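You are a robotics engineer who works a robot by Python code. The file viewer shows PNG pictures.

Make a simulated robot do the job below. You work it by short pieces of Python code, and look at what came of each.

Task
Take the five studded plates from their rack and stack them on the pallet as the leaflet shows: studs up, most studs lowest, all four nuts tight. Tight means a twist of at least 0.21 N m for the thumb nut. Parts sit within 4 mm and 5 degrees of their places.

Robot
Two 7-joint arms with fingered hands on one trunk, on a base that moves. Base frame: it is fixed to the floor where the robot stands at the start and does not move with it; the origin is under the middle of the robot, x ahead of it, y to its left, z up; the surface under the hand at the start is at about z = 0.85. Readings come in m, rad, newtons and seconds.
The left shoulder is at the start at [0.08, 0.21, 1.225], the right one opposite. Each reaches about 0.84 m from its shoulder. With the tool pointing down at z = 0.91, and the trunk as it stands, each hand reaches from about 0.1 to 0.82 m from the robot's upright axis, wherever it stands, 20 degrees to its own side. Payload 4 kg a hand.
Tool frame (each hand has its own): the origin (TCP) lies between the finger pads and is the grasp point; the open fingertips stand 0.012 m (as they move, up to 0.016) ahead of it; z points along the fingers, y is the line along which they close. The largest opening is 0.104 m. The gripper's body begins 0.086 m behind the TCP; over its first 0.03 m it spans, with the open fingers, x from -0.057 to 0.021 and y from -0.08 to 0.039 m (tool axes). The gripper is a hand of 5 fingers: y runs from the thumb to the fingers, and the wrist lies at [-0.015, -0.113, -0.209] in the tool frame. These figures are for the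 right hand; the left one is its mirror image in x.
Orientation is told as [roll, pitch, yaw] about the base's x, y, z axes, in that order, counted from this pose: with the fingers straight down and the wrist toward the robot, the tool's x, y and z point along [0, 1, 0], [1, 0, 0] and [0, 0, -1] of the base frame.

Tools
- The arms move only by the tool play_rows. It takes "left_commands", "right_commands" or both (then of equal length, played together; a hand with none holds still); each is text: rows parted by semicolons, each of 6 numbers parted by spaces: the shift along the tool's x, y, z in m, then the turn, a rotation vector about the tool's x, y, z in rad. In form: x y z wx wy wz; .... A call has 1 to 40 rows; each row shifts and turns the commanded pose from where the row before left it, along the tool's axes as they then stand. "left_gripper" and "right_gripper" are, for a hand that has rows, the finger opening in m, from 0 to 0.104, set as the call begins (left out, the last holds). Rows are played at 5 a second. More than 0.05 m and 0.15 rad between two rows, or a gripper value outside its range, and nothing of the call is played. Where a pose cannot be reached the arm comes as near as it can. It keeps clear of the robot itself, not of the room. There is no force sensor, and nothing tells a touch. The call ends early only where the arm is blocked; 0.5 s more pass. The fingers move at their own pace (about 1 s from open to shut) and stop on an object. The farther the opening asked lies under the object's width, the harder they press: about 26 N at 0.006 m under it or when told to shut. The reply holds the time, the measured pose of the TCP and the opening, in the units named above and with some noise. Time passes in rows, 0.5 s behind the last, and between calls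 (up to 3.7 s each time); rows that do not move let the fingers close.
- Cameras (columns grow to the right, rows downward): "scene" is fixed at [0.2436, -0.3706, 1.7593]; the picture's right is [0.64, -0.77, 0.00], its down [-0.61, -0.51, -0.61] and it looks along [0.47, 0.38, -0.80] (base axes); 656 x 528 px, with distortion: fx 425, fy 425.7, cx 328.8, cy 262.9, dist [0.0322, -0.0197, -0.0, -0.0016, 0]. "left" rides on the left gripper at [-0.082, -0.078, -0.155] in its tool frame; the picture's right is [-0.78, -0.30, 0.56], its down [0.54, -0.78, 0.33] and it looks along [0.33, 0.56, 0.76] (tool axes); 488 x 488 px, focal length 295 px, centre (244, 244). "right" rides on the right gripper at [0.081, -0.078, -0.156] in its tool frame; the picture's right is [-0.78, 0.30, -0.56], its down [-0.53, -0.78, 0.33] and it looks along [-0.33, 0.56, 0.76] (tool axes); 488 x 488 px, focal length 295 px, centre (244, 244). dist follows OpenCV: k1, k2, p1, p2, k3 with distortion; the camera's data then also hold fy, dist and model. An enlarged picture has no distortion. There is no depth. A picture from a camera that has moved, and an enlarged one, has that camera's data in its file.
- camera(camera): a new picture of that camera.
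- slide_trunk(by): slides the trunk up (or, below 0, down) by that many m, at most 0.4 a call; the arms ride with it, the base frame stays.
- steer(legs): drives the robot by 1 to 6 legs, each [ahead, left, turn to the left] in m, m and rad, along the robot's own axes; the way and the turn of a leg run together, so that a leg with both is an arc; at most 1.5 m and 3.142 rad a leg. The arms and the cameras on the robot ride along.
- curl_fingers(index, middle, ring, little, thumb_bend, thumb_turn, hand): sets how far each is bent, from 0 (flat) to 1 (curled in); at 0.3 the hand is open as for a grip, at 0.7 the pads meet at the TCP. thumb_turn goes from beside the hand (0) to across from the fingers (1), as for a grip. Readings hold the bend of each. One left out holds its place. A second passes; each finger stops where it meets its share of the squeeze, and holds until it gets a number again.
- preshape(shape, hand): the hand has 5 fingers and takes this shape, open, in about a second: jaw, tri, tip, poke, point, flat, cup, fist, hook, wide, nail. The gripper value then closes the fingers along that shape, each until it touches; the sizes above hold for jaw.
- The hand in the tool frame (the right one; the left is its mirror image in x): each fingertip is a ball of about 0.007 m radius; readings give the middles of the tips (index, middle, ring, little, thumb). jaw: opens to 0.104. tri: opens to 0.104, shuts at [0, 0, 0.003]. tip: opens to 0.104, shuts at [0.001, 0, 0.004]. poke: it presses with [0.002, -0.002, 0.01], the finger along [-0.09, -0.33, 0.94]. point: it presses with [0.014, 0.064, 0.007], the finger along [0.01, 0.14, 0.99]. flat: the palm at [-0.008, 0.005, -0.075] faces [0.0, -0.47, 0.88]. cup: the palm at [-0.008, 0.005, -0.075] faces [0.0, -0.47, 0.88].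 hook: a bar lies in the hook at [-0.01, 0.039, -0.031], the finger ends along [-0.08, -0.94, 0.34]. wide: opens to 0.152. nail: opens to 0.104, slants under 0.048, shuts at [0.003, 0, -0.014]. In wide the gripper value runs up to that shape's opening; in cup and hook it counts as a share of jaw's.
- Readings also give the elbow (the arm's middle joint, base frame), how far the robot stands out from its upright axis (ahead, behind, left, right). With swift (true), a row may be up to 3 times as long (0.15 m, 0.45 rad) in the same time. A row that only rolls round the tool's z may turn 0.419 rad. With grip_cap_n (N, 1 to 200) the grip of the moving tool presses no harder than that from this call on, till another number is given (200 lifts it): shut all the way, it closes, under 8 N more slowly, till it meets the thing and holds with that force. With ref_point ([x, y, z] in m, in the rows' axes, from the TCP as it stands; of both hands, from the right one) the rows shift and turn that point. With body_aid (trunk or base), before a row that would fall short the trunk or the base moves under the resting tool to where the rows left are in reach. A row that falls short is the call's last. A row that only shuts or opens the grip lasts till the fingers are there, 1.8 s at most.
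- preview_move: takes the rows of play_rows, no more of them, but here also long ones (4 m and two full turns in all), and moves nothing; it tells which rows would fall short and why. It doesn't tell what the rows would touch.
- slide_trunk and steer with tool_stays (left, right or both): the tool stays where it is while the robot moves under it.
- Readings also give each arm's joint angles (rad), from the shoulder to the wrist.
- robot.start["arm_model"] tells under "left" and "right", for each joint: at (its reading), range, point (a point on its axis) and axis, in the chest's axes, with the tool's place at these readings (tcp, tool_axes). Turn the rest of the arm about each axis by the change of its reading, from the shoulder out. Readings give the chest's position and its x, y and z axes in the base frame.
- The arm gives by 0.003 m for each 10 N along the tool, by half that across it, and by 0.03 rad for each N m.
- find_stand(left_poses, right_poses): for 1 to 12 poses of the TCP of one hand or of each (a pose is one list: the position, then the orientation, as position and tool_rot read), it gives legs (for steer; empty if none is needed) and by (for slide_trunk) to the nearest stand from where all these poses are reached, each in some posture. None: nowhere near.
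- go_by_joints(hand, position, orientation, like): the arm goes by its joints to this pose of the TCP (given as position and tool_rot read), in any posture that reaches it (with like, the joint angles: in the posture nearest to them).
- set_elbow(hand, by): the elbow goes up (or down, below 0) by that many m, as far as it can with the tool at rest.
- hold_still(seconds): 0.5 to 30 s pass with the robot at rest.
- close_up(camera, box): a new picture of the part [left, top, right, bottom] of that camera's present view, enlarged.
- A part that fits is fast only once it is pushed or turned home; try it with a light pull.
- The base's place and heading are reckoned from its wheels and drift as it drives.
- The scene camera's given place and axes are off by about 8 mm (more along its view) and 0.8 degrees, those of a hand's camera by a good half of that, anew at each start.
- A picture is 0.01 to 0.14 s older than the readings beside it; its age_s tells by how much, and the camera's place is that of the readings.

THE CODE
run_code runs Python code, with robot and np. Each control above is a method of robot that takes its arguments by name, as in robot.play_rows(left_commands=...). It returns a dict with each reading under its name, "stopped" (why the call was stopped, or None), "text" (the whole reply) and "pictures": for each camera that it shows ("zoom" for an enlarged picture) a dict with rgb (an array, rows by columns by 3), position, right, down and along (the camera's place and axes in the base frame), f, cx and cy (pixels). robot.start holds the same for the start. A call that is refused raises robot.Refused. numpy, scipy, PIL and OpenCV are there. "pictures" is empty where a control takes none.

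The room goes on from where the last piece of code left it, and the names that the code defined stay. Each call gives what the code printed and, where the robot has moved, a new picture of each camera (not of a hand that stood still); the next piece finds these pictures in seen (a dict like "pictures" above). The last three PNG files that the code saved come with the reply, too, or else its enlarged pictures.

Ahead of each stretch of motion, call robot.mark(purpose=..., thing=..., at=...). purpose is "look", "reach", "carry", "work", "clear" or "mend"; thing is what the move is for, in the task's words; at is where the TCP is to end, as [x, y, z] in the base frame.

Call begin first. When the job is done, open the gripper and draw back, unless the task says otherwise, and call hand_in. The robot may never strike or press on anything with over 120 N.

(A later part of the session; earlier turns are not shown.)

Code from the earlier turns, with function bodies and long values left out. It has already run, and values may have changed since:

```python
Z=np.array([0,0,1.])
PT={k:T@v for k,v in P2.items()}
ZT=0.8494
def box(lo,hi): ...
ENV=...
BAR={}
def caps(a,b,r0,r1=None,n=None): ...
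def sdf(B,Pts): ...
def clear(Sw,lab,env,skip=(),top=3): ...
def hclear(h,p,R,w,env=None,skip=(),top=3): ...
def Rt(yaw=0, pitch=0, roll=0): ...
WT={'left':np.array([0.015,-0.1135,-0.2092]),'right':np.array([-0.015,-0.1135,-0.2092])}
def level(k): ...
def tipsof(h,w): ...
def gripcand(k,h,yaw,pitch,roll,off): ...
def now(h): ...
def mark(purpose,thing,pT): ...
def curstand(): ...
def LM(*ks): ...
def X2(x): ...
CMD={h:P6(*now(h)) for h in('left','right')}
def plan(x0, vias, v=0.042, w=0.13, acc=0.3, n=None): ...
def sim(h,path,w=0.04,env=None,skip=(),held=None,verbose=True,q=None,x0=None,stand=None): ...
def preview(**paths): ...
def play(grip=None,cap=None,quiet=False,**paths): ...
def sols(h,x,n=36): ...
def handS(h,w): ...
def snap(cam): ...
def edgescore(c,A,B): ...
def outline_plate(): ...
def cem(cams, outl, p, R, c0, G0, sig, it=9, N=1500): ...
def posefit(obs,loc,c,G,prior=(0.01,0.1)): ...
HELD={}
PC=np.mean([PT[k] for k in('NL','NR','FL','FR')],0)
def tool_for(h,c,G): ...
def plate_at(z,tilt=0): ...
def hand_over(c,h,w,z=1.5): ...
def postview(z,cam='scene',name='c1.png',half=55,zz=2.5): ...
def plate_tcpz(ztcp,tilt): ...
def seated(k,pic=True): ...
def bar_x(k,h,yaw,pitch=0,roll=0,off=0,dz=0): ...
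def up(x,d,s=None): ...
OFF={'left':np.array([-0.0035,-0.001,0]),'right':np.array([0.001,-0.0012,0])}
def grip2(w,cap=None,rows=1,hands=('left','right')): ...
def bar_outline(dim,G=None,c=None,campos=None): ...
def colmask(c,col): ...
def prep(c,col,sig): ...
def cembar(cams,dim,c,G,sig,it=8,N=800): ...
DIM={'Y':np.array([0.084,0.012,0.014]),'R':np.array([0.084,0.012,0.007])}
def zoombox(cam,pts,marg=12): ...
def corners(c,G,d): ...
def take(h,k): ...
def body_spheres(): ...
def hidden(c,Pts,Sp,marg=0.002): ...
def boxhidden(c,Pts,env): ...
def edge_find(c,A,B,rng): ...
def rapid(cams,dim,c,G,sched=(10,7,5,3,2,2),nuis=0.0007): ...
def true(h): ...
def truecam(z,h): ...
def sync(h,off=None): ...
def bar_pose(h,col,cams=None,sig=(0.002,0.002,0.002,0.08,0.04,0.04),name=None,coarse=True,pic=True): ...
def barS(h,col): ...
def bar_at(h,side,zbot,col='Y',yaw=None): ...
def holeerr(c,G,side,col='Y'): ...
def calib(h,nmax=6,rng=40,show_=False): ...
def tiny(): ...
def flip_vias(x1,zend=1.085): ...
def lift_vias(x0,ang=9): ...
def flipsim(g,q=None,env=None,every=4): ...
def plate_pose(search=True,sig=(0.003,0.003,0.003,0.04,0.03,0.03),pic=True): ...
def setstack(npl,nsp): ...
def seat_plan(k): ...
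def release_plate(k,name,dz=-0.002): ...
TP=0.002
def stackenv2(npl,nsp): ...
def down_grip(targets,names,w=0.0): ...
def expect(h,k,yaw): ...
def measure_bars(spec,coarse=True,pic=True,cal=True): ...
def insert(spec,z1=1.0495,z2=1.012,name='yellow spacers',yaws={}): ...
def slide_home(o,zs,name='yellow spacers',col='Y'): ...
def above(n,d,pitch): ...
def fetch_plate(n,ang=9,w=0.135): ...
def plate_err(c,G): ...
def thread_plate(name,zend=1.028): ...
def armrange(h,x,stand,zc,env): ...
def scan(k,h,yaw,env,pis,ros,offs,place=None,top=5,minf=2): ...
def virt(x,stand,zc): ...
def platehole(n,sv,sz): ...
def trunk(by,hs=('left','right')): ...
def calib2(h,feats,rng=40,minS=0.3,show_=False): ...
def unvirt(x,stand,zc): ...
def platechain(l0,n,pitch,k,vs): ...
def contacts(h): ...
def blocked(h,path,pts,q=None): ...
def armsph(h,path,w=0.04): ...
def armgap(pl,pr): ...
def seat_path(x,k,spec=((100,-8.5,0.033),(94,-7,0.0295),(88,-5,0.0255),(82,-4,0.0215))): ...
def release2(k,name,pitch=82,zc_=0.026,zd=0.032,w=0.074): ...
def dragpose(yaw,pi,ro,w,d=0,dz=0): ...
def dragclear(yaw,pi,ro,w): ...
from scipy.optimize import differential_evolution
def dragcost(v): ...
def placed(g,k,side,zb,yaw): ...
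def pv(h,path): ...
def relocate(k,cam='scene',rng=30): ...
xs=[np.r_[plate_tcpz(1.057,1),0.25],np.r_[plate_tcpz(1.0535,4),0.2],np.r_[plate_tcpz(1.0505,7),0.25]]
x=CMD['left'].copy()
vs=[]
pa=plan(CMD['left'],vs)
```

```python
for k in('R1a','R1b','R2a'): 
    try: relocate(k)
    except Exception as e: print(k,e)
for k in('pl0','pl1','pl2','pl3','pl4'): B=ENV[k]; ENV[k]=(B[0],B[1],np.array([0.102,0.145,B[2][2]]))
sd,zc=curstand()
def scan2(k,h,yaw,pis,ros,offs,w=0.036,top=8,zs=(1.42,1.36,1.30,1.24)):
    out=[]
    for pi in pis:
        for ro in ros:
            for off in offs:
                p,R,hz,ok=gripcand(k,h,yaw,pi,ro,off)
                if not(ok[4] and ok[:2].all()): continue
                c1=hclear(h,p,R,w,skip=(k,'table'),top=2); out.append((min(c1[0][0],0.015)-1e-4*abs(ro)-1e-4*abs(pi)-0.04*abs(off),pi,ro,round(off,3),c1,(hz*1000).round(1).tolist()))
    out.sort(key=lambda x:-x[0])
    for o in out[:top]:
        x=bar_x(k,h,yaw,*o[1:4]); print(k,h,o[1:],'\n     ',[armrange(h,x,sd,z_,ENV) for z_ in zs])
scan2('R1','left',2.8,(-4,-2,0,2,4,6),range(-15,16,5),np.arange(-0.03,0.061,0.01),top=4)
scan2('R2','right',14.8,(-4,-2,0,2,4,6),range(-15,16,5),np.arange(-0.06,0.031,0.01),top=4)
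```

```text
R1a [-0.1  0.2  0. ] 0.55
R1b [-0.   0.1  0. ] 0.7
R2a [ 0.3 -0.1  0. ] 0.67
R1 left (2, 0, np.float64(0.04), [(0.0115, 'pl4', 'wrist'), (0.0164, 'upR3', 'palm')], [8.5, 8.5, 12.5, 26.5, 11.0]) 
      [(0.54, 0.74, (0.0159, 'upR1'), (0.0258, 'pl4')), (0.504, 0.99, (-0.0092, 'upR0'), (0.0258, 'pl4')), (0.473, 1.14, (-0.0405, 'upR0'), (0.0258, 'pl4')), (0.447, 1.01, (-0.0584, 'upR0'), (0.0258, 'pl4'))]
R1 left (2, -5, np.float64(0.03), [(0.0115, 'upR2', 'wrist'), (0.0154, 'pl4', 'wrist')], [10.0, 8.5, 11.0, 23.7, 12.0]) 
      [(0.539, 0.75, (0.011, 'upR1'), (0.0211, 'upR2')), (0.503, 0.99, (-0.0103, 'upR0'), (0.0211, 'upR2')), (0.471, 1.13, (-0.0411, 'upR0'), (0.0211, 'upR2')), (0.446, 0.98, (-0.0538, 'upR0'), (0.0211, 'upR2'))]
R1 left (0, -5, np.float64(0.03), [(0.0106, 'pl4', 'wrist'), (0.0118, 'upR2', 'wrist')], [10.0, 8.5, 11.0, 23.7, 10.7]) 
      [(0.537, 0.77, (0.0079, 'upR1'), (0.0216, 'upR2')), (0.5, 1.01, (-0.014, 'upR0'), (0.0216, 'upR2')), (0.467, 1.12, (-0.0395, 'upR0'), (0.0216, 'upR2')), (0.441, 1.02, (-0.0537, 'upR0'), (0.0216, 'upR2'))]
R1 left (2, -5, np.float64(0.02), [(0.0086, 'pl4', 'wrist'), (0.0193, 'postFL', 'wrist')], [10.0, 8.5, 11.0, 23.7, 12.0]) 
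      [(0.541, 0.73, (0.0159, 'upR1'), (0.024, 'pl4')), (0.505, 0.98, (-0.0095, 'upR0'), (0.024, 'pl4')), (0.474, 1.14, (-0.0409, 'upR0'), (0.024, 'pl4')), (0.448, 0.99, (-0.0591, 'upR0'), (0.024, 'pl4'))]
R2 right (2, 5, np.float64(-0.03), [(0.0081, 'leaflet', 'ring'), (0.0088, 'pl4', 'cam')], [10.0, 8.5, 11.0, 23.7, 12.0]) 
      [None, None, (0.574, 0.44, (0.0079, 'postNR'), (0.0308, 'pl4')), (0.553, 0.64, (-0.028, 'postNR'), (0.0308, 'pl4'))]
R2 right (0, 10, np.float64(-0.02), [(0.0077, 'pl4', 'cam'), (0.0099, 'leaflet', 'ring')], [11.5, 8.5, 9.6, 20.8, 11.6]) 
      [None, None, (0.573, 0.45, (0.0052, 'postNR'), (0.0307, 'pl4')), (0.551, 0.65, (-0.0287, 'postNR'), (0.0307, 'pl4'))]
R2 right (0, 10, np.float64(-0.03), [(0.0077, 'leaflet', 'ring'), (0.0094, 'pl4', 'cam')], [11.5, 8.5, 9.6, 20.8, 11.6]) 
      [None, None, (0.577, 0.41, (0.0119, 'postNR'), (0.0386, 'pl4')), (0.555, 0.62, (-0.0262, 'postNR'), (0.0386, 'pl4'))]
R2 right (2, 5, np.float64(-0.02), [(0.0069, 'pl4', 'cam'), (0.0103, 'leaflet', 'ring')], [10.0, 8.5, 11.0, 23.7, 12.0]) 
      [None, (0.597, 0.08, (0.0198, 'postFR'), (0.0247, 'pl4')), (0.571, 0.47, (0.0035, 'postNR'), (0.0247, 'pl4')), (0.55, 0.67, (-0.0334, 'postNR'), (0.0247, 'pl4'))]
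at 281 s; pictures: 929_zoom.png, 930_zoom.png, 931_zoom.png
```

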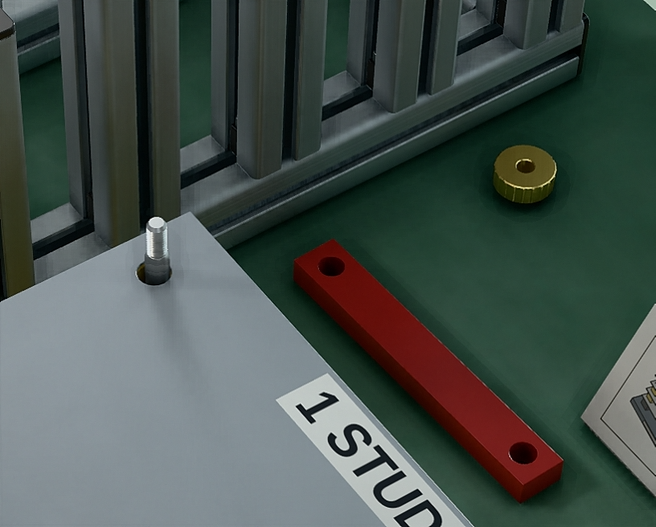

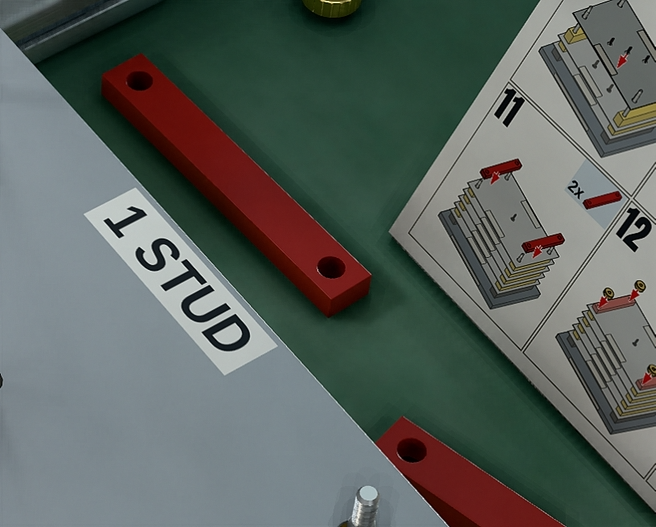

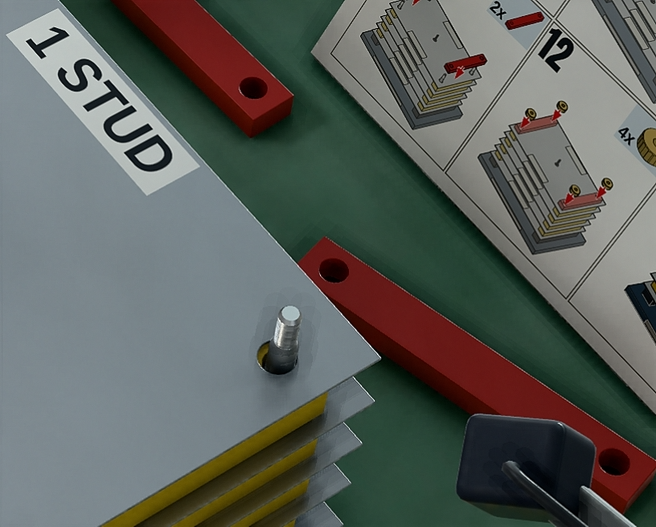

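```python
def opt_bar(k,h,yaw0,w=0.034,rng=((-12,6),(-2,4),(-12,12),(-0.05,0.05),(-0.003,0.003)),seed=1):
    envs={a:b for a,b in ENV.items() if a not in(k,'table') and np.linalg.norm(b[0][:2]-BAR[k][0][:2])-np.linalg.norm(b[2][:2])<0.25}
    S,lab=handS(h,w)
    def mk(v):
        dy,pi,ro,off,dl=v; p,R,hz,ok=gripcand(k,h,yaw0,pi,ro,off); p=p+Rt(yaw0)[:,1]*dl
        return np.r_[p,yaw0+dy,pi,ro],hz
    def cost(v):
        x,hz=mk(v); R=Rt(*x[3:]); P_=x[:3]+S[:,:3]@R.T
        d=min((sdf(B,P_)-S[:,3]).min() for B in envs.values()); db=(sdf(ENV[k],P_)-S[:,3]).min()
        return -(min(d,0.016)-3*max(0,0.0035-db)-3*max(0,max(hz[[0,1,4]])-0.0118)-0.03*abs(v[3])-3e-5*abs(v[2]))
    s=differential_evolution(cost,rng,seed=seed,maxiter=25,popsize=10,polish=False,tol=0.01); x,hz=mk(s.x)
    print(k,s.x.round(3),x.round(4),(hz*1000).round(1),hclear(h,*X2(x),w,skip=('table',),top=4)); return x
gR1=opt_bar('R1','left',2.8,rng=((-10,10),(-2,4),(-12,12),(-0.02,0.04),(-0.003,0.003)))
gR2=opt_bar('R2','right',14.8,rng=((-12,6),(-2,4),(-12,12),(-0.05,0.0),(-0.003,0.003)))
for z_ in(1.444,1.42): print(armrange('left',gR1,sd,z_,ENV))
for z_ in(1.36,1.34,1.32,1.30): print(z_,armrange('right',gR2,sd,z_,ENV))
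Q,Eb=sols('left',gR1,24)
for q_,e in zip(Q,Eb):
    if q_[5]<0 and q_[1]>-0.3:
        W=gR1[:3]+Rt(*gR1[3:])@WT['left']; A=caps(e,W,0.048,0.043); print(q_.round(2),e.round(2),clear(A,['a']*len(A),ENV,top=1))
```

```text
R1 [-9.647  2.539 -2.21   0.02   0.001] [ 0.8499  0.3204  0.8632 -6.8472  2.5395 -2.21  ] [ 9.2  8.5 11.9 25.3 11.8] [(0.0035, 'R1', 'thumb'), (0.016, 'upR2', 'wrist'), (0.0163, 'pl4', 'cam'), (0.0256, 'upR1', 'wrist')]
R2 [-3.5    0.004 11.168 -0.02   0.001] [ 0.8448  0.0464  0.864  11.2998  0.0037 11.168 ] [11.8  8.5  9.2 20.1 11.8] [(0.0038, 'R2', 'thumb'), (0.0108, 'pl4', 'cam'), (0.011, 'leaflet', 'ring'), (0.0237, 'pl3', 'wrist')]
(0.56, 0.58, (0.0198, 'upR1'), (0.0236, 'upR2'))
(0.545, 0.71, (0.0148, 'upR1'), (0.0236, 'upR2'))
1.36 (0.597, 0.06, (0.0264, 'postFR'), (0.0277, 'pl4'))
1.34 (0.588, 0.26, (0.0201, 'postFR'), (0.0277, 'pl4'))
1.32 (0.579, 0.38, (0.0157, 'postFR'), (0.0277, 'pl4'))
1.3 (0.57, 0.48, (0.0013, 'postNR'), (0.0277, 'pl4'))
[-0.2   1.08  2.46  0.61 -0.97 -0.21 -1.27] [0.57 0.31 1.32] [(0.0236, 'upR2', 'a')]
[-0.26  1.02  2.24  0.61 -0.91 -0.27 -1.08] [0.55 0.3  1.3 ] [(0.0236, 'upR2', 'a')]
[-0.31  0.95  2.02  0.61 -0.82 -0.33 -0.91] [0.54 0.29 1.28] [(0.0236, 'upR2', 'a')]
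[-0.35  0.88  1.78  0.61 -0.72 -0.39 -0.75] [0.52 0.29 1.26] [(0.0236, 'upR2', 'a')]
[-0.35  0.8   1.54  0.61 -0.61 -0.44 -0.6 ] [0.5  0.3  1.24] [(0.0236, 'upR2', 'a')]
[-0.34  0.73  1.28  0.61 -0.5  -0.48 -0.45] [0.49 0.32 1.22] [(0.0236, 'upR2', 'a')]
[-0.28  0.65  0.99  0.61 -0.38 -0.51 -0.3 ] [0.48 0.34 1.2 ] [(0.0236, 'upR2', 'a')]
[-0.19  0.6   0.66  0.61 -0.26 -0.53 -0.15] [0.47 0.36 1.19] [(0.0236, 'upR2', 'a')]
[-0.07  0.56  0.31  0.61 -0.13 -0.55 -0.  ] [0.47 0.39 1.18] [(0.0236, 'upR2', 'a')]
[ 0.08  0.55 -0.07  0.61 -0.01 -0.56  0.15] [0.47 0.42 1.18] [(0.0236, 'upR2', 'a')]
[ 0.22  0.57 -0.44  0.61  0.11 -0.55  0.29] [0.48 0.45 1.18] [(0.0213, 'upR1', 'a')]
[ 0.33  0.61 -0.78  0.61  0.24 -0.54  0.44] [0.5  0.47 1.19] [(0.02, 'upR1', 'a')]
[ 0.41  0.68 -1.09  0.61  0.36 -0.51  0.59] [0.51 0.49 1.21] [(0.0201, 'upR1', 'a')]
[ 0.45  0.75 -1.37  0.61  0.48 -0.48  0.74] [0.53 0.5  1.22] [(0.0216, 'upR1', 'a')]
[ 0.46  0.83 -1.63  0.61  0.59 -0.44  0.89] [0.55 0.51 1.24] [(0.0232, 'upR1', 'a')]
[ 0.44  0.91 -1.87  0.61  0.7  -0.4   1.04] [0.57 0.5  1.26] [(0.0236, 'upR2', 'a')]
[ 0.4   0.98 -2.09  0.61  0.81 -0.34  1.2 ] [0.58 0.5  1.29] [(0.0236, 'upR2', 'a')]
[ 0.35  1.04 -2.31  0.61  0.9  -0.28  1.37] [0.6  0.48 1.3 ] [(0.0236, 'upR2', 'a')]
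[ 0.28  1.09 -2.53  0.61  0.97 -0.22  1.55] [0.61 0.46 1.32] [(0.0236, 'upR2', 'a')]
at 281 s; pictures: none, as the robot has not moved
```

```python
gR1=bar_x('R1','left',2.8,2,-2,0.02); gR1[3]=-5; gR1[0]+=0.0007; print(gR1,hclear('left',*X2(gR1),0.036,skip=('table',),top=4))
sync('left'); l0=CMD['left']
pl=plan(l0,[[0.52,0.19,1.115,-173,79,0],[0.62,0.21,1.17,-148,68,0],[0.71,0.26,1.18,-103,38,0],[0.80,0.31,1.13,-48,12,0],[0.848,0.32,1.03,-10,3,-2],up(gR1,0.07,0.8),up(gR1,0.022,0.4)])
q=sim('left',pl,0.05); print(min(armgap(pl,[CMD['right']+1e-6])))
Rh=placed(gR1,'R1','L',1.056,-94); Rs=placed(gR1,'R1','L',level(4)+TP,-94)
preview(left=pl); pv('left',list(pl[::3])+[gR1,up(gR1,0.19),np.r_[0.78,0.31,1.10,-45,2,-2],Rh,Rs]); tiny()
```

```text
[ 0.8499  0.3204  0.8629 -5.      2.     -2.    ] [(0.0047, 'R1', 'thumb'), (0.0127, 'pl4', 'wrist'), (0.0192, 'upR2', 'wrist'), (0.0245, 'postFL', 'wrist')]
left 35 rows; ikerr 0.0002 margins [0.14, 1.05, 1.02, 0.7, 1.93, 0.0, 0.99] 
  q [-0.45, 0.8, 1.53, 0.74, -0.59, -0.5, -0.54] elbow [0.49 0.29 1.24] 
   [(0.0186, 'R1', 'index', 35), (0.0225, 'table', 'middle', 35), (0.0241, 'pl4', 'wrist', 35), (0.0248, 'upR2', 'wrist', 35)]
0.108
preview: every row is in reach
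17 every row is in reach
at 281 s; pictures: scene, none.png
```

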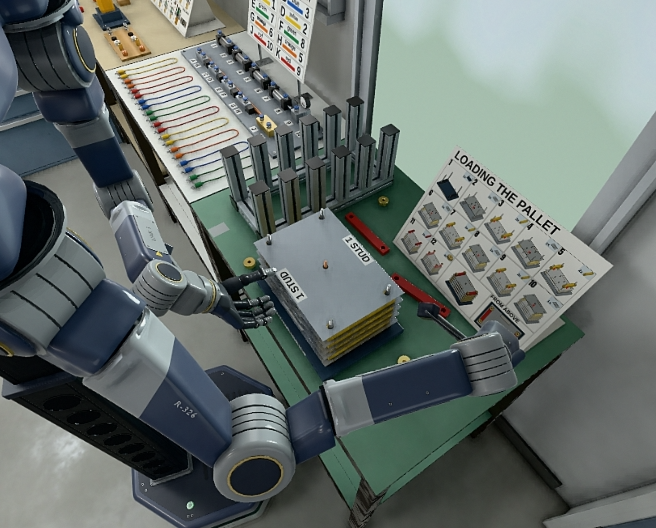

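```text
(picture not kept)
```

```python
mark('reach','red bar',gR1); play(left=pl,grip={'left':0.037})
calib2('left',LM('R1b','R1a','R2a'),minS=0.45,show_=True); print(true('left')[0],gR1)
```

```text
["left joints allow a turn about the tool's z of: [0.873, -0.175]"]
left t 288.2 [0.852  0.324  0.8849] [-5.25  2.24 -2.06] w 0.0377 q [-0.44, 0.9, 1.76, 0.76, -0.66, -0.46, -0.74] elbow [0.51 0.27 1.26]
   err mm [ 2.1  3.6 -0. ] deg [-0.04  0.24 -0.25]
left off [2.5 0.3 0.2] [-0.   -0.    0.01] {'R1b': 0.0}
[0.8545 0.3243 0.8851] [ 0.8499  0.3204  0.8629 -5.      2.     -2.    ]
at 288 s; pictures: scene, left, sh.png
```

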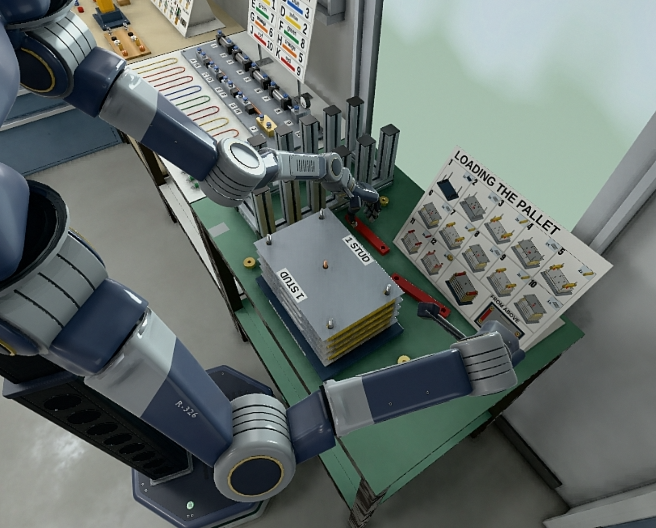

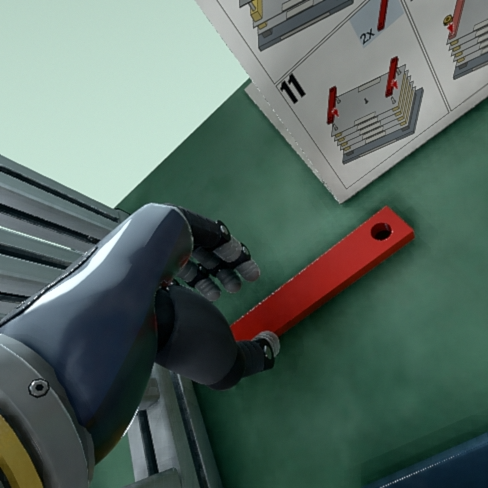

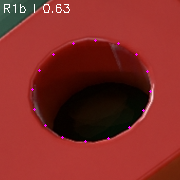

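```python
down_grip({'left':up(gR1,-0.0008)},'red bar')
expect('left','R1',0)
p,R=true('left'); HELD['left']=(R.T@(BAR['R1'][0]-p),R.T@BAR['R1'][1]); 
if HELD['left'][1][0,0]<0: HELD['left']=(HELD['left'][0],HELD['left'][1]@np.diag([-1,-1,1]))
c,G=bar_pose('left','R',cams=('left','scene'),coarse=True); contacts('left')
```

```text
["left joints allow a turn about the tool's z of: [0.873, 0.0]"]
left t 291.1 [0.8458 0.3196 0.8616] [-4.7   1.61 -1.78] w 0.0192 q [-0.42, 0.85, 1.76, 0.67, -0.65, -0.38, -0.71] elbow [0.5  0.29 1.25]
   tips [[-0.0065, 0.0153, 0.0041], [0.0109, 0.0142, 0.0026], [0.0277, 0.0121, 0.0008], [0.0433, 0.0138, -0.012], [0.0004, -0.0178, 0.0023]]
left bar [0.8469 0.3012 0.8555] ypr [93.86  0.23 -0.71] in hand [-18.5   0.4   6.8] [-2.45  1.48 -8.56] {'n': [76, 102], 'med': 0.24, 'out': 5, 'sd': [0.38, 0.42, 0.66, 0.45, 0.2, 0.1]} ex [[1.6, -0.8, 0.7], [-0.0, 0.0, -0.0]]
index [  9.7 -16.6   1.8]
middle [ 27.1 -18.2   2.8]
ring [ 44.1 -18.7   4.2]
little [ 59.5 -23.3  16.5]
thumb [21.5 15.   4.7]
[0.63, 0.64, 0.66, 0.67, 0.62, 1.0]
at 291 s; pictures: scene, left, bleft.png
```

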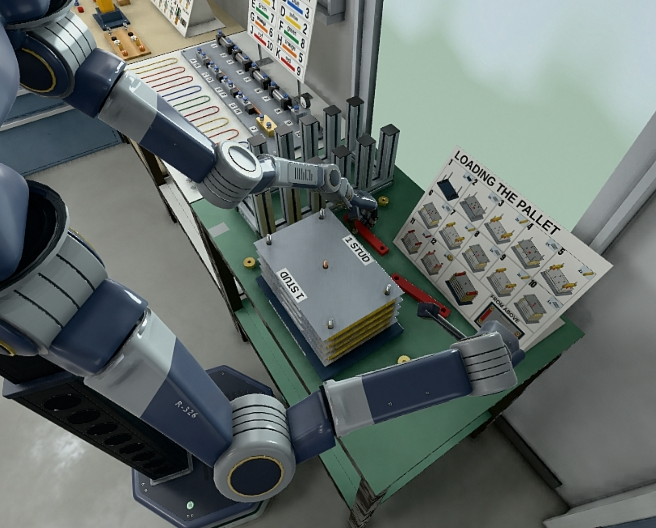

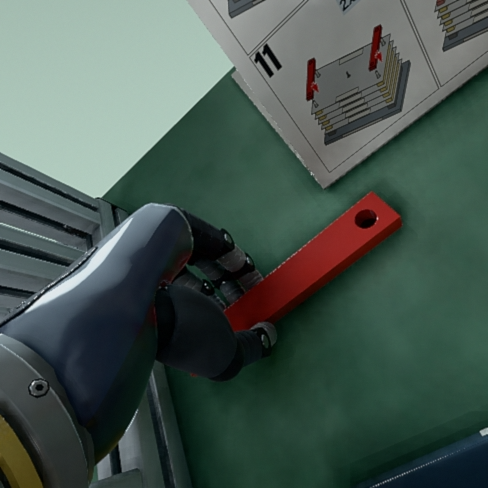

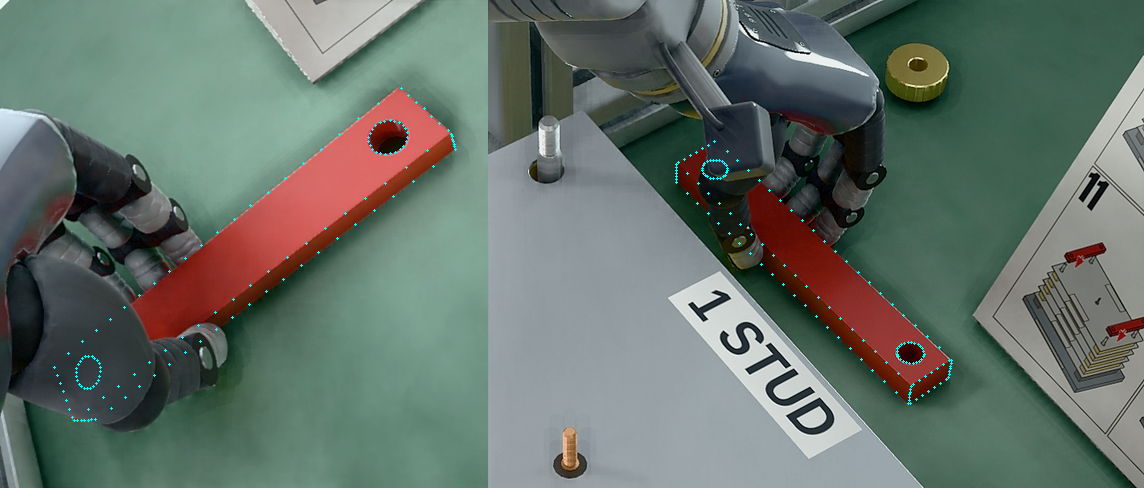

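```python
sync('left'); x0=CMD['left']; hl=bar_at('left','L',1.058,'R'); print(hl)
pl=plan(x0,[up(x0,0.025,0.3),np.r_[x0[0],x0[1]-0.003,0.97,x0[3]-4,x0[4],x0[5],0.8],[0.815,0.31,1.075,-35,1,-1],[0.72,0.295,1.092,-85,hl[4],hl[5]],np.r_[up(hl,0.008),0.6],np.r_[hl,0.3]],v=0.036,w=0.115)
sim('left',pl,0.022,held=barS('left','R'),skip=('table',))
if preview(left=pl):
    mark('carry','red bar',hl); play(left=pl)
    spec={'left':('L','R',('left','scene'))}
    o=measure_bars(spec); contacts('left')
```

```text
[  0.6489   0.289    1.0713 -98.53     2.3357  -1.6613]
left 24 rows; ikerr 0.0002 margins [1.06, 1.07, 0.8, 0.62, 2.17, 0.0, 0.89] 
  q [-0.8, 0.9, 1.54, 1.6, -0.4, -1.99, -2.11] elbow [0.43 0.23 1.26] 
   [(0.0124, 'postFL', 'held', 24), (0.0125, 'postNL', 'held', 24), (0.0127, 'pl4', 'wrist', 1), (0.0214, 'upR2', 'wrist', 1)]
preview: every row is in reach
["left joints allow a turn about the tool's z of: [0.873, -1.92]"]
left t 296.4 [0.6466 0.2897 1.0728] [-98.3    2.41  -1.72] w 0.0147 q [-0.82, 0.91, 1.56, 1.63, -0.42, -2.0, -2.12] elbow [0.43 0.23 1.26]
   err mm [-2.3  0.7  1.5] deg [0.08 0.04 0.23]
left no landmarks
right off [1.1 1.9 0.4] [ 0.02  0.04 -0.1 ] {'N3': 0.5, 'N4': 0.5, 'R2b': 0.2}
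left bar [0.6271 0.2951 1.0638] ypr [-1.78 -1.3   0.48] in hand [-22.1  -1.5   9.9] [-1.94  2.84 -6.59] {'n': [74, 86], 'med': 0.27, 'out': 11, 'sd': [0.18, 0.48, 0.58, 0.46, 0.18, 0.11]} ex [[1.0, -1.0, -0.4], [-0.0, 0.0, 0.0]]
L hole bottoms - post tips mm [-3.   5.6  9.1] [-3.1  1.3 12.2]
index [ 13.8 -18.2   4.2]
middle [ 31.3 -19.7   4.2]
ring [ 48.  -18.5   6.7]
little [ 64.4 -21.   18.4]
thumb [24.6 13.3  6.9]
[0.64, 0.66, 0.67, 0.68, 0.62, 1.0]
at 296 s; pictures: scene, left, bleft.png
```

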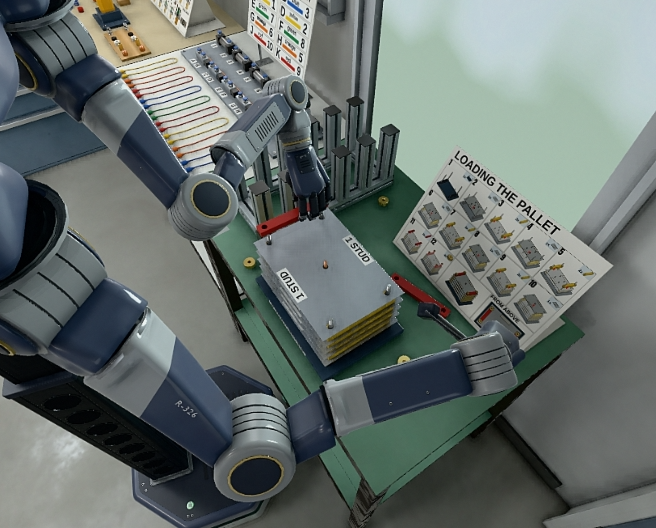

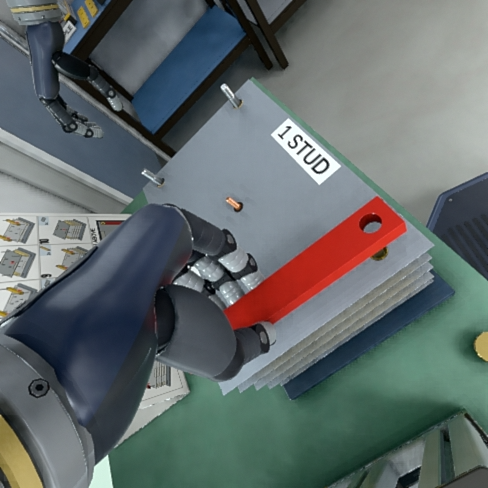

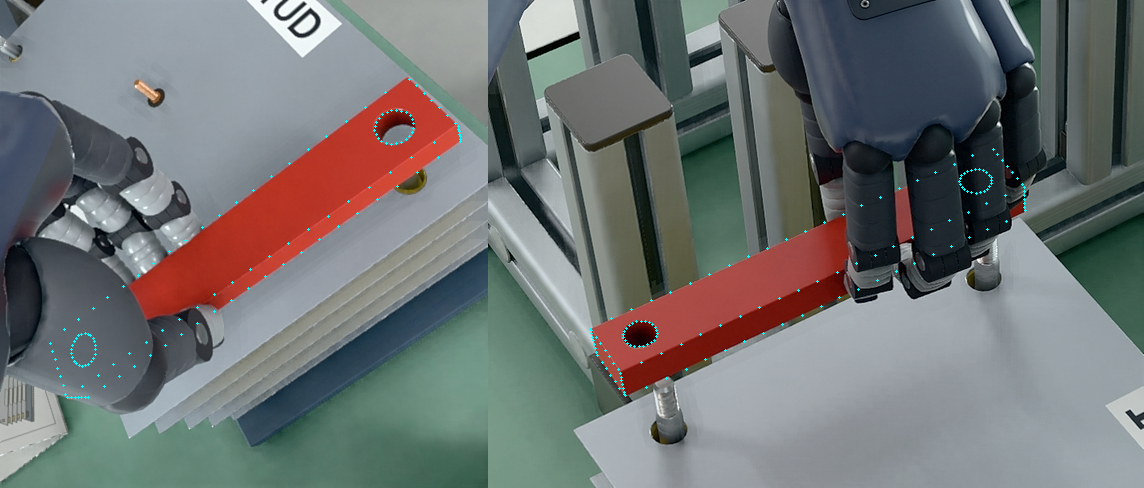

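```python
cpl=np.array([PC[0]-0.0008,PC[1]+0.0009,level(4)+TP-0.0003])
PH={k:(cpl+np.array([a,b,0]),Z,0.007) for k,a,b in(('hNL',-0.07,0.125),('hFL',0.07,0.125),('hNR',-0.07,-0.125),('hFR',0.07,-0.125))}
calib2('left',{**LM('NR','FR'),'hNR':PH['hNR']},rng=25,minS=0.25,show_=True)
o=measure_bars(spec,coarse=False,cal=False,pic=True)
```

```text
left off [-0.3 -1.4  0.6] [-0.36  0.13  0.14] {'NR': 4.8, 'FR': 0.9, 'hNR': 6.0}
left bar [0.6264 0.2933 1.0658] ypr [-1.71 -1.26  0.18] in hand [-20.1  -1.8   8.3] [-1.88  2.93 -6.52] {'n': [73, 87], 'med': 0.26, 'out': 16, 'sd': [0.18, 0.49, 0.59, 0.46, 0.18, 0.11]} ex [[-0.8, -0.4, -0.4], [0.0, 0.0, 0.0]]
L hole bottoms - post tips mm [-3.7  3.7 11.2] [-3.8 -0.4 14.2]
at 296 s; pictures: sh.png, bleft.png
```

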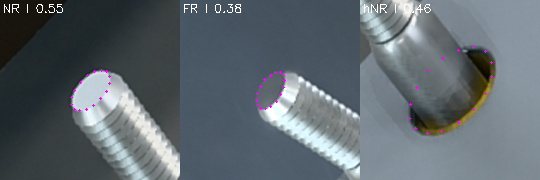

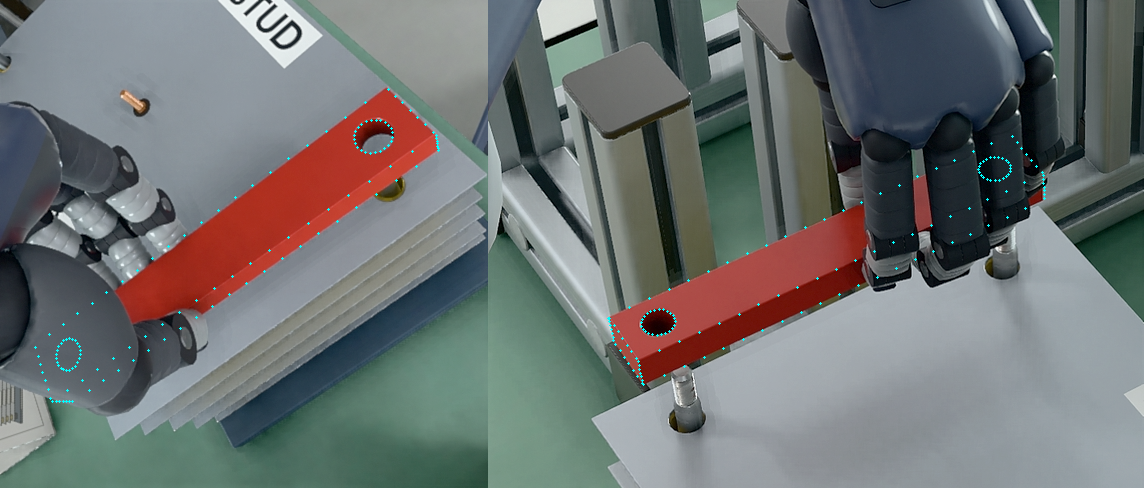

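```python
def align(h,side,col,zb,cams,lms,name,pic=True):
    calib2(h,lms,rng=25,minS=0.3); c,G=bar_pose(h,col,cams=cams,coarse=False,pic=False); holeerr(c,G,side,col)
    sync(h); x=bar_at(h,side,zb,col); mark('carry',name,x); play(quiet=True,**{h:plan(CMD[h],[np.r_[x,0.2]])})
    calib2(h,lms,rng=25,minS=0.3); c,G=bar_pose(h,col,cams=cams,coarse=True,pic=pic); holeerr(c,G,side,col); return c,G
c,G=align('left','L','R',1.052,('left','scene'),LM('NR','FR'),'red bar')
```

```text
left off [ 0.5 -1.   1.5] [-0.13 -0.11 -0.05] {'NR': 0.3, 'FR': 0.4}
left bar [0.6266 0.2935 1.0656] ypr [-1.87 -1.43  0.26] in hand [-20.7  -1.5   9.3] [-2.04  2.88 -6.55] {'n': [73, 87], 'med': 0.26, 'out': 13, 'sd': [0.18, 0.49, 0.59, 0.46, 0.18, 0.11]} ex [[-0.3, -0.6, -0.4], [0.0, 0.0, 0.0]]
L hole bottoms - post tips mm [-3.5  4.1 10.8] [-3.7 -0.4 14.2]
["left joints allow a turn about the tool's z of: [1.047, -1.92]"]
left off [0.3 0.3 0.5] [-0.04 -0.06 -0.03] {'NR': 0.1, 'FR': 0.2}
left bar [0.6303 0.2912 1.059 ] ypr [-0.51 -0.4   0.78] in hand [-20.2  -0.5   6.3] [-1.23  3.33 -6.6 ] {'n': [76, 86], 'med': 0.26, 'out': 11, 'sd': [0.19, 0.49, 0.6, 0.49, 0.19, 0.11]} ex [[-0.3, -0.6, -0.5], [0.0, 0.0, 0.0]]
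L hole bottoms - post tips mm [0.  0.2 5.5] [-0.1 -1.   6.4]
at 297 s; pictures: scene, left, bleft.png
```

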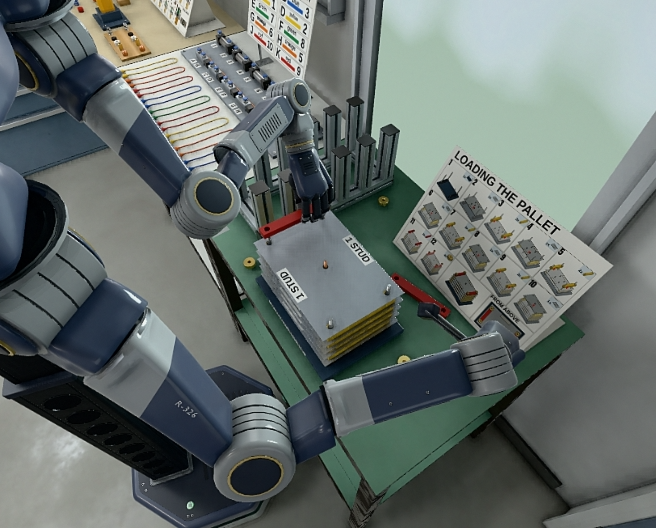

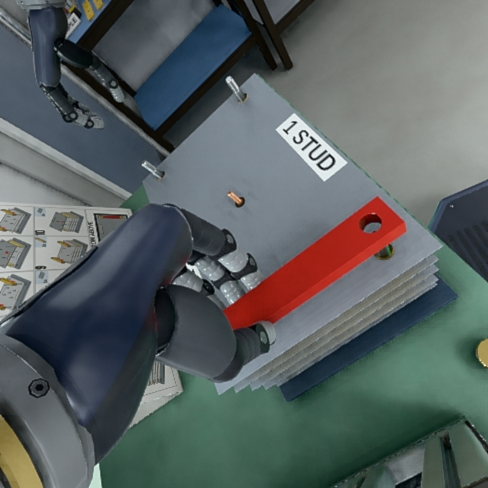

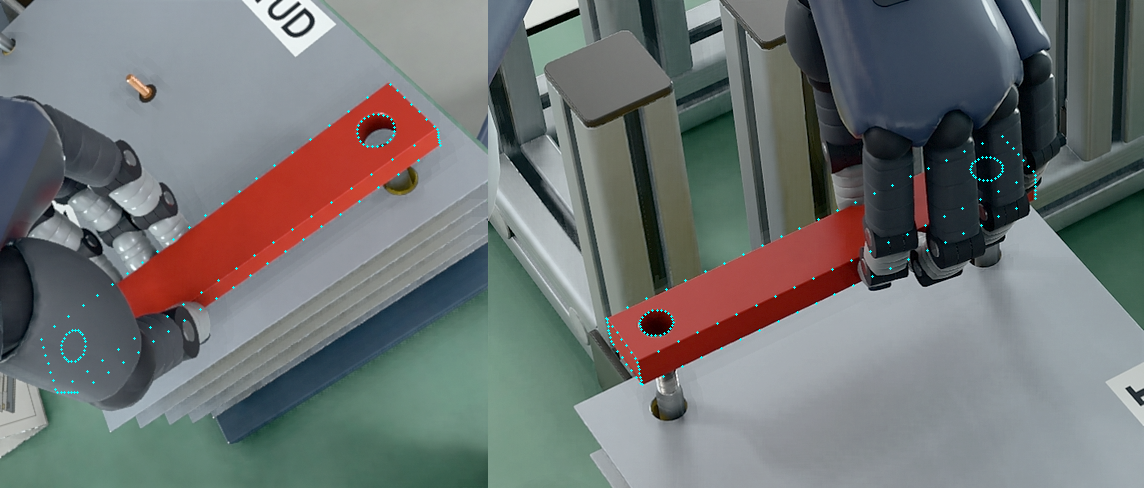

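```python
def dip(h,side,col,cams,lms,name,zb=1.0395,share=1.0):
    sync(h); x0=CMD[h].copy(); xa=bar_at(h,side,1.0495,col); xb=bar_at(h,side,zb,col)
    mark('carry',name,xb); play(**{h:plan(x0,[np.r_[xa,0.12],np.r_[xb,0.12]])})
    calib2(h,lms,rng=25,minS=0.3); c,G=bar_pose(h,col,cams=cams,coarse=True); holeerr(c,G,side,col); return c,G
c,G=dip('left','L','R',('left','scene'),LM('NR','FR'),'red bar')
```

```text
["left joints allow a turn about the tool's z of: [1.047, -1.92]"]
left t 298.8 [0.6508 0.2883 1.0525] [-96.29   1.32  -3.61] w 0.0152 q [-0.78, 0.89, 1.59, 1.56, -0.4, -1.95, -2.09] elbow [0.43 0.23 1.26]
   err mm [ 0.1 -0.4  0.9] deg [0.3  0.18 0.27]
left off [ 0.7 -0.2  0.8] [-0.07 -0.1  -0.04] {'NR': 0.2, 'FR': 0.3}
left bar [0.6314 0.2913 1.0467] ypr [ 0.26 -0.03  0.21] in hand [-19.8  -0.7   7.9] [-1.25  3.44 -6.63] {'n': [76, 86], 'med': 0.26, 'out': 10, 'sd': [0.18, 0.48, 0.61, 0.5, 0.19, 0.11]} ex [[-0.3, -0.6, -0.4], [0.0, 0.0, 0.0]]
L hole bottoms - post tips mm [ 1.1 -0.7 -6.4] [ 1.1 -0.1 -6.5]
at 299 s; pictures: scene, left, bleft.png
```

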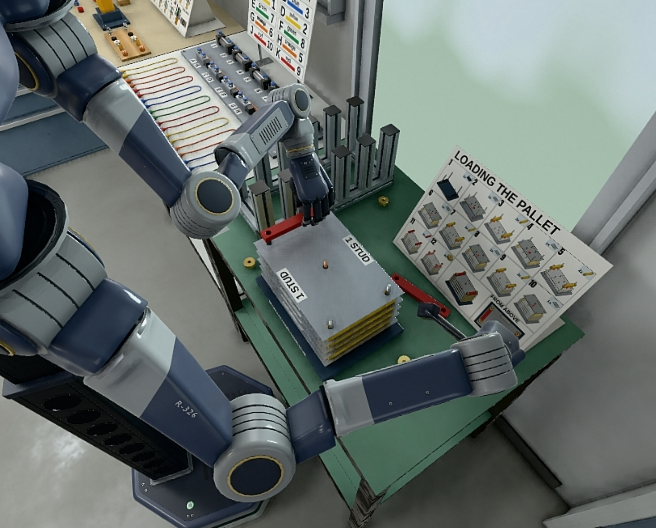

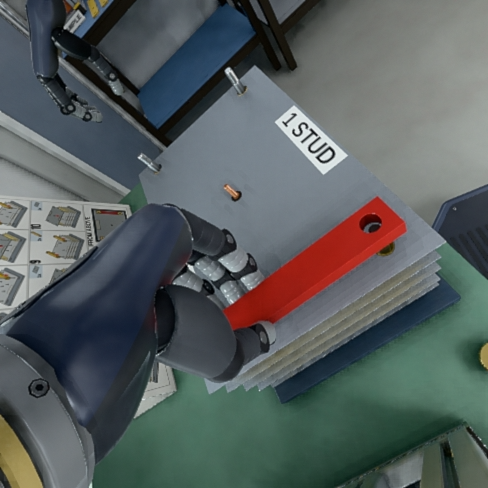

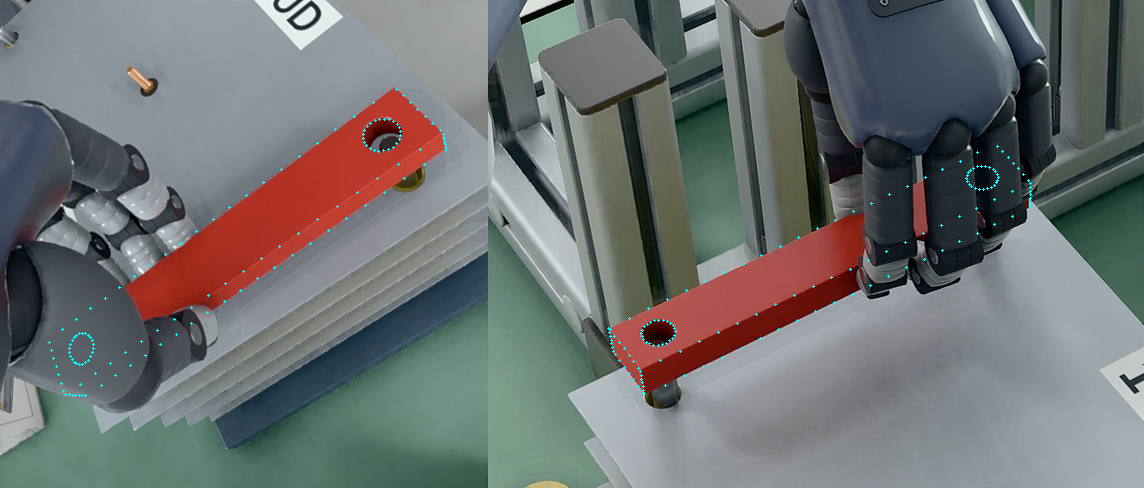

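```python
def home(h,c,G,col,zs,name,dxy=None,w=0.040):
    x=CMD[h].copy(); ctr=(PT['NL']+PT['FL'])/2 if c[1]>0.17 else (PT['NR']+PT['FR'])/2; e=0.8*(ctr-c)[:2]
    d=x+[e[0],e[1],-(c[2]-DIM[col][2]-zs),0,0,0]; print(hclear(h,*X2(d),0.022))
    mark('carry',name,d); play(**{h:plan(x,[np.r_[x+[e[0],e[1],-0.006,0,0,0],0.15],np.r_[d,0.17]])})
    if now(h)[0][2]+OFF[h][2]-d[2]<0.005:
        mark('clear',name,d); grip2(w,hands=(h,)); return True
ok=home('left',c,G,'R',level(4)+TP+0.001,'red bar')
c,G=bar_pose('left','R',cams=('left','scene'),coarse=False); print('bottom - seat',(c[2]-0.007-level(4)-TP)*1000)
HOLD={}; ZB=level(4)+TP; ENV['barL']=box((PC[0]-.084,0.2917-.012,ZB),(PC[0]+.084,0.2917+.012,ZB+0.014))
```

```text
[(0.0004, 'pl4', 'middle'), (0.0052, 'sp3L', 'thumb'), (0.0171, 'postFL', 'little')]
["left joints allow a turn about the tool's z of: [1.047, -2.094]"]
left t 299.9 [0.6499 0.2872 1.0343] [-96.29   1.32  -3.61] w 0.0149 q [-0.79, 0.87, 1.62, 1.52, -0.39, -1.9, -2.11] elbow [0.43 0.23 1.26]
   err mm [ 0.1 -1.9  2. ] deg [0.3  0.18 0.27]
left t 301.3 [0.6502 0.2874 1.0341] [-96.17   1.32  -3.61] w 0.0391 q [-0.79, 0.87, 1.62, 1.52, -0.39, -1.9, -2.11] elbow [0.43 0.23 1.25]
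   tips [[-0.006, 0.0277, 0.0039], [0.011, 0.0272, 0.0039], [0.0268, 0.0276, -0.0003], [0.043, 0.0295, -0.0127], [0.0001, -0.0276, 0.0035]]
left bar [0.6304 0.2918 1.0242] ypr [-0.3   0.01 -1.75] in hand [-20.2  -2.   12. ] [-3.19  3.51 -5.9 ] {'n': [67, 76], 'med': 0.24, 'out': 3, 'sd': [0.19, 0.46, 0.59, 0.44, 0.17, 0.09]} ex [[0.6, -0.8, -0.5], [-0.0, 0.0, 0.0]]
bottom - seat -2.1978449910247093
at 301 s; pictures: scene, left, bleft.png
```

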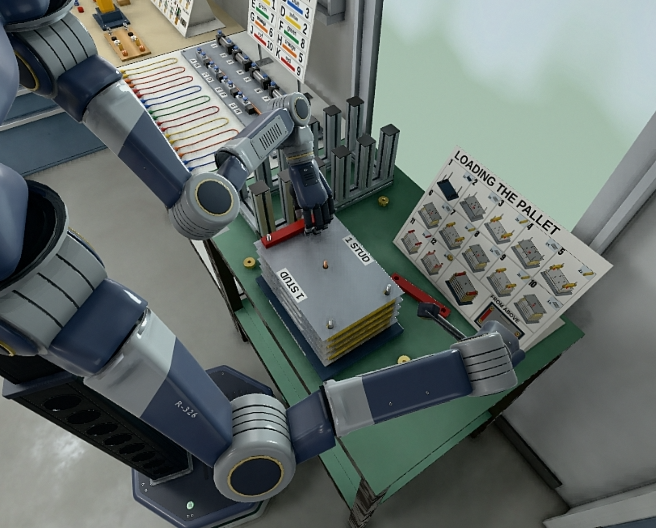

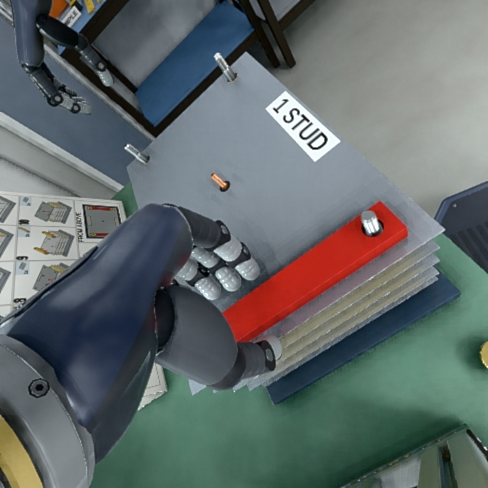

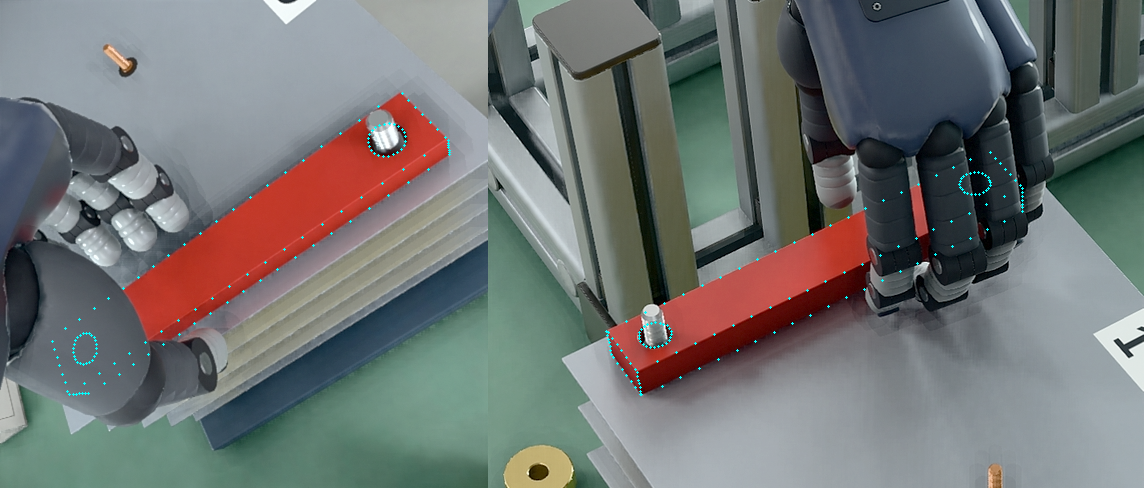

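```python
PT['N2']=relocate('N2')
def nut_x(h,k,yaw,pi=0,ro=0,zlow=0.0085,base=None,ctr=None):
    # TCP pose that closes thumb, index and middle finger round an upright nut
    R=Rt(yaw,pi,ro); T=tipsof(h,0.027)[[0,1,4]]@R.T; mid=((T[0]+T[1])/2+T[2])/2
    mid[:2]+=Rt(yaw)[:2,0]*(((T[0]+T[1])/2-T[2])@Rt(yaw)[:,0])*0.0
    ctr=PT[k][:2] if ctr is None else ctr; base=ZT if base is None else base
    return np.r_[ctr-mid[:2],base+zlow-T[:,2].min(),yaw,pi,ro]
def tiph(h,x,base=ZT): return ((x[2]+(tipsof(h,0.027)@Rt(*x[3:]).T)[:,2]-base)*1000).round(1)
res=[]
for yaw in range(-40,21,5):
  for pi in(-6,-3,0,3):
    for ro in(6,9,12,15,18):
        x=nut_x('left','N2',yaw,pi,ro); c1=hclear('left',*X2(x),0.044,skip=('table','N2'),top=2); res.append((c1[0][0],yaw,pi,ro,c1,tiph('left',x).tolist()))
for ro in(9,12,15,18):
    for r_ in sorted([r_ for r_ in res if r_[3]==ro],key=lambda x:-x[0])[:3]:
        print(r_,armrange('left',nut_x('left','N2',*r_[1:4]),sd,1.33,ENV))
tiny()
```

```text
N2 [-0.1 -0.1  0. ] 0.68
(0.0017, -10, 3, 9, [(0.0017, 'upR3', 'wrist'), (0.0031, 'railR', 'little')], [8.5, 11.2, 17.7, 33.8, 12.7]) (0.585, 0.3, (0.0127, 'upR3'), (0.0146, 'upR3'))
(0.0004, -5, -6, 9, [(0.0004, 'railR', 'little'), (0.0028, 'upR3', 'wrist')], [10.6, 13.3, 19.8, 35.9, 8.5]) (0.566, 0.52, (-0.0071, 'upR2'), (0.0099, 'upR3'))
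(0.0002, -5, -3, 9, [(0.0002, 'railR', 'little'), (0.0042, 'upR5', 'little')], [8.5, 11.2, 17.7, 33.8, 8.5]) (0.573, 0.45, (0.0004, 'upR2'), (0.0131, 'upR3'))
(0.0047, -10, -3, 12, [(0.0047, 'railR', 'little'), (0.0049, 'upR3', 'wrist')], [8.5, 12.0, 19.4, 36.2, 8.8]) (0.571, 0.47, (-0.001, 'upR2'), (0.0124, 'upR3'))
(0.0045, -10, 0, 12, [(0.0045, 'railR', 'little'), (0.0079, 'upR3', 'wrist')], [8.5, 12.0, 19.4, 36.2, 10.9]) (0.578, 0.39, (0.0082, 'upR2'), (0.018, 'upR3'))
(0.0043, -10, 3, 12, [(0.0043, 'railR', 'little'), (0.0083, 'upR5', 'little')], [8.5, 12.0, 19.4, 36.2, 13.0]) (0.585, 0.3, (0.0179, 'upR2'), (0.0237, 'upR3'))
(0.009, -15, 3, 15, [(0.009, 'railR', 'little'), (0.013, 'upR3', 'wrist')], [8.5, 12.9, 21.0, 38.4, 13.3]) (0.583, 0.33, (0.0163, 'upR2'), (0.0244, 'upR3'))
(0.0086, -15, 0, 15, [(0.0086, 'upR3', 'wrist'), (0.0092, 'railR', 'little')], [8.5, 12.9, 21.0, 38.4, 11.2]) (0.576, 0.42, (0.0064, 'upR2'), (0.0177, 'upR3'))
(0.0063, -10, -6, 15, [(0.0063, 'railR', 'little'), (0.0103, 'upR5', 'little')], [9.9, 14.3, 22.4, 39.8, 8.5]) (0.565, 0.53, (-0.0061, 'upR1'), (0.018, 'upR3'))
(0.014, -20, 3, 18, [(0.014, 'railR', 'little'), (0.014, 'upR3', 'wrist')], [8.5, 13.8, 22.7, 40.6, 13.5]) (0.58, 0.37, (0.0137, 'upR2'), (0.0242, 'upR3'))
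(0.0109, -15, -3, 18, [(0.0109, 'railR', 'little'), (0.0135, 'upR3', 'wrist')], [8.5, 13.8, 22.7, 40.6, 9.5]) (0.569, 0.49, (-0.0002, 'upR1'), (0.0206, 'upR3'))
(0.0106, -15, 0, 18, [(0.0106, 'railR', 'little'), (0.0146, 'upR5', 'little')], [8.5, 13.8, 22.7, 40.6, 11.5]) (0.576, 0.42, (0.01, 'upR1'), (0.0269, 'upR3'))
at 301 s; pictures: none.png
```

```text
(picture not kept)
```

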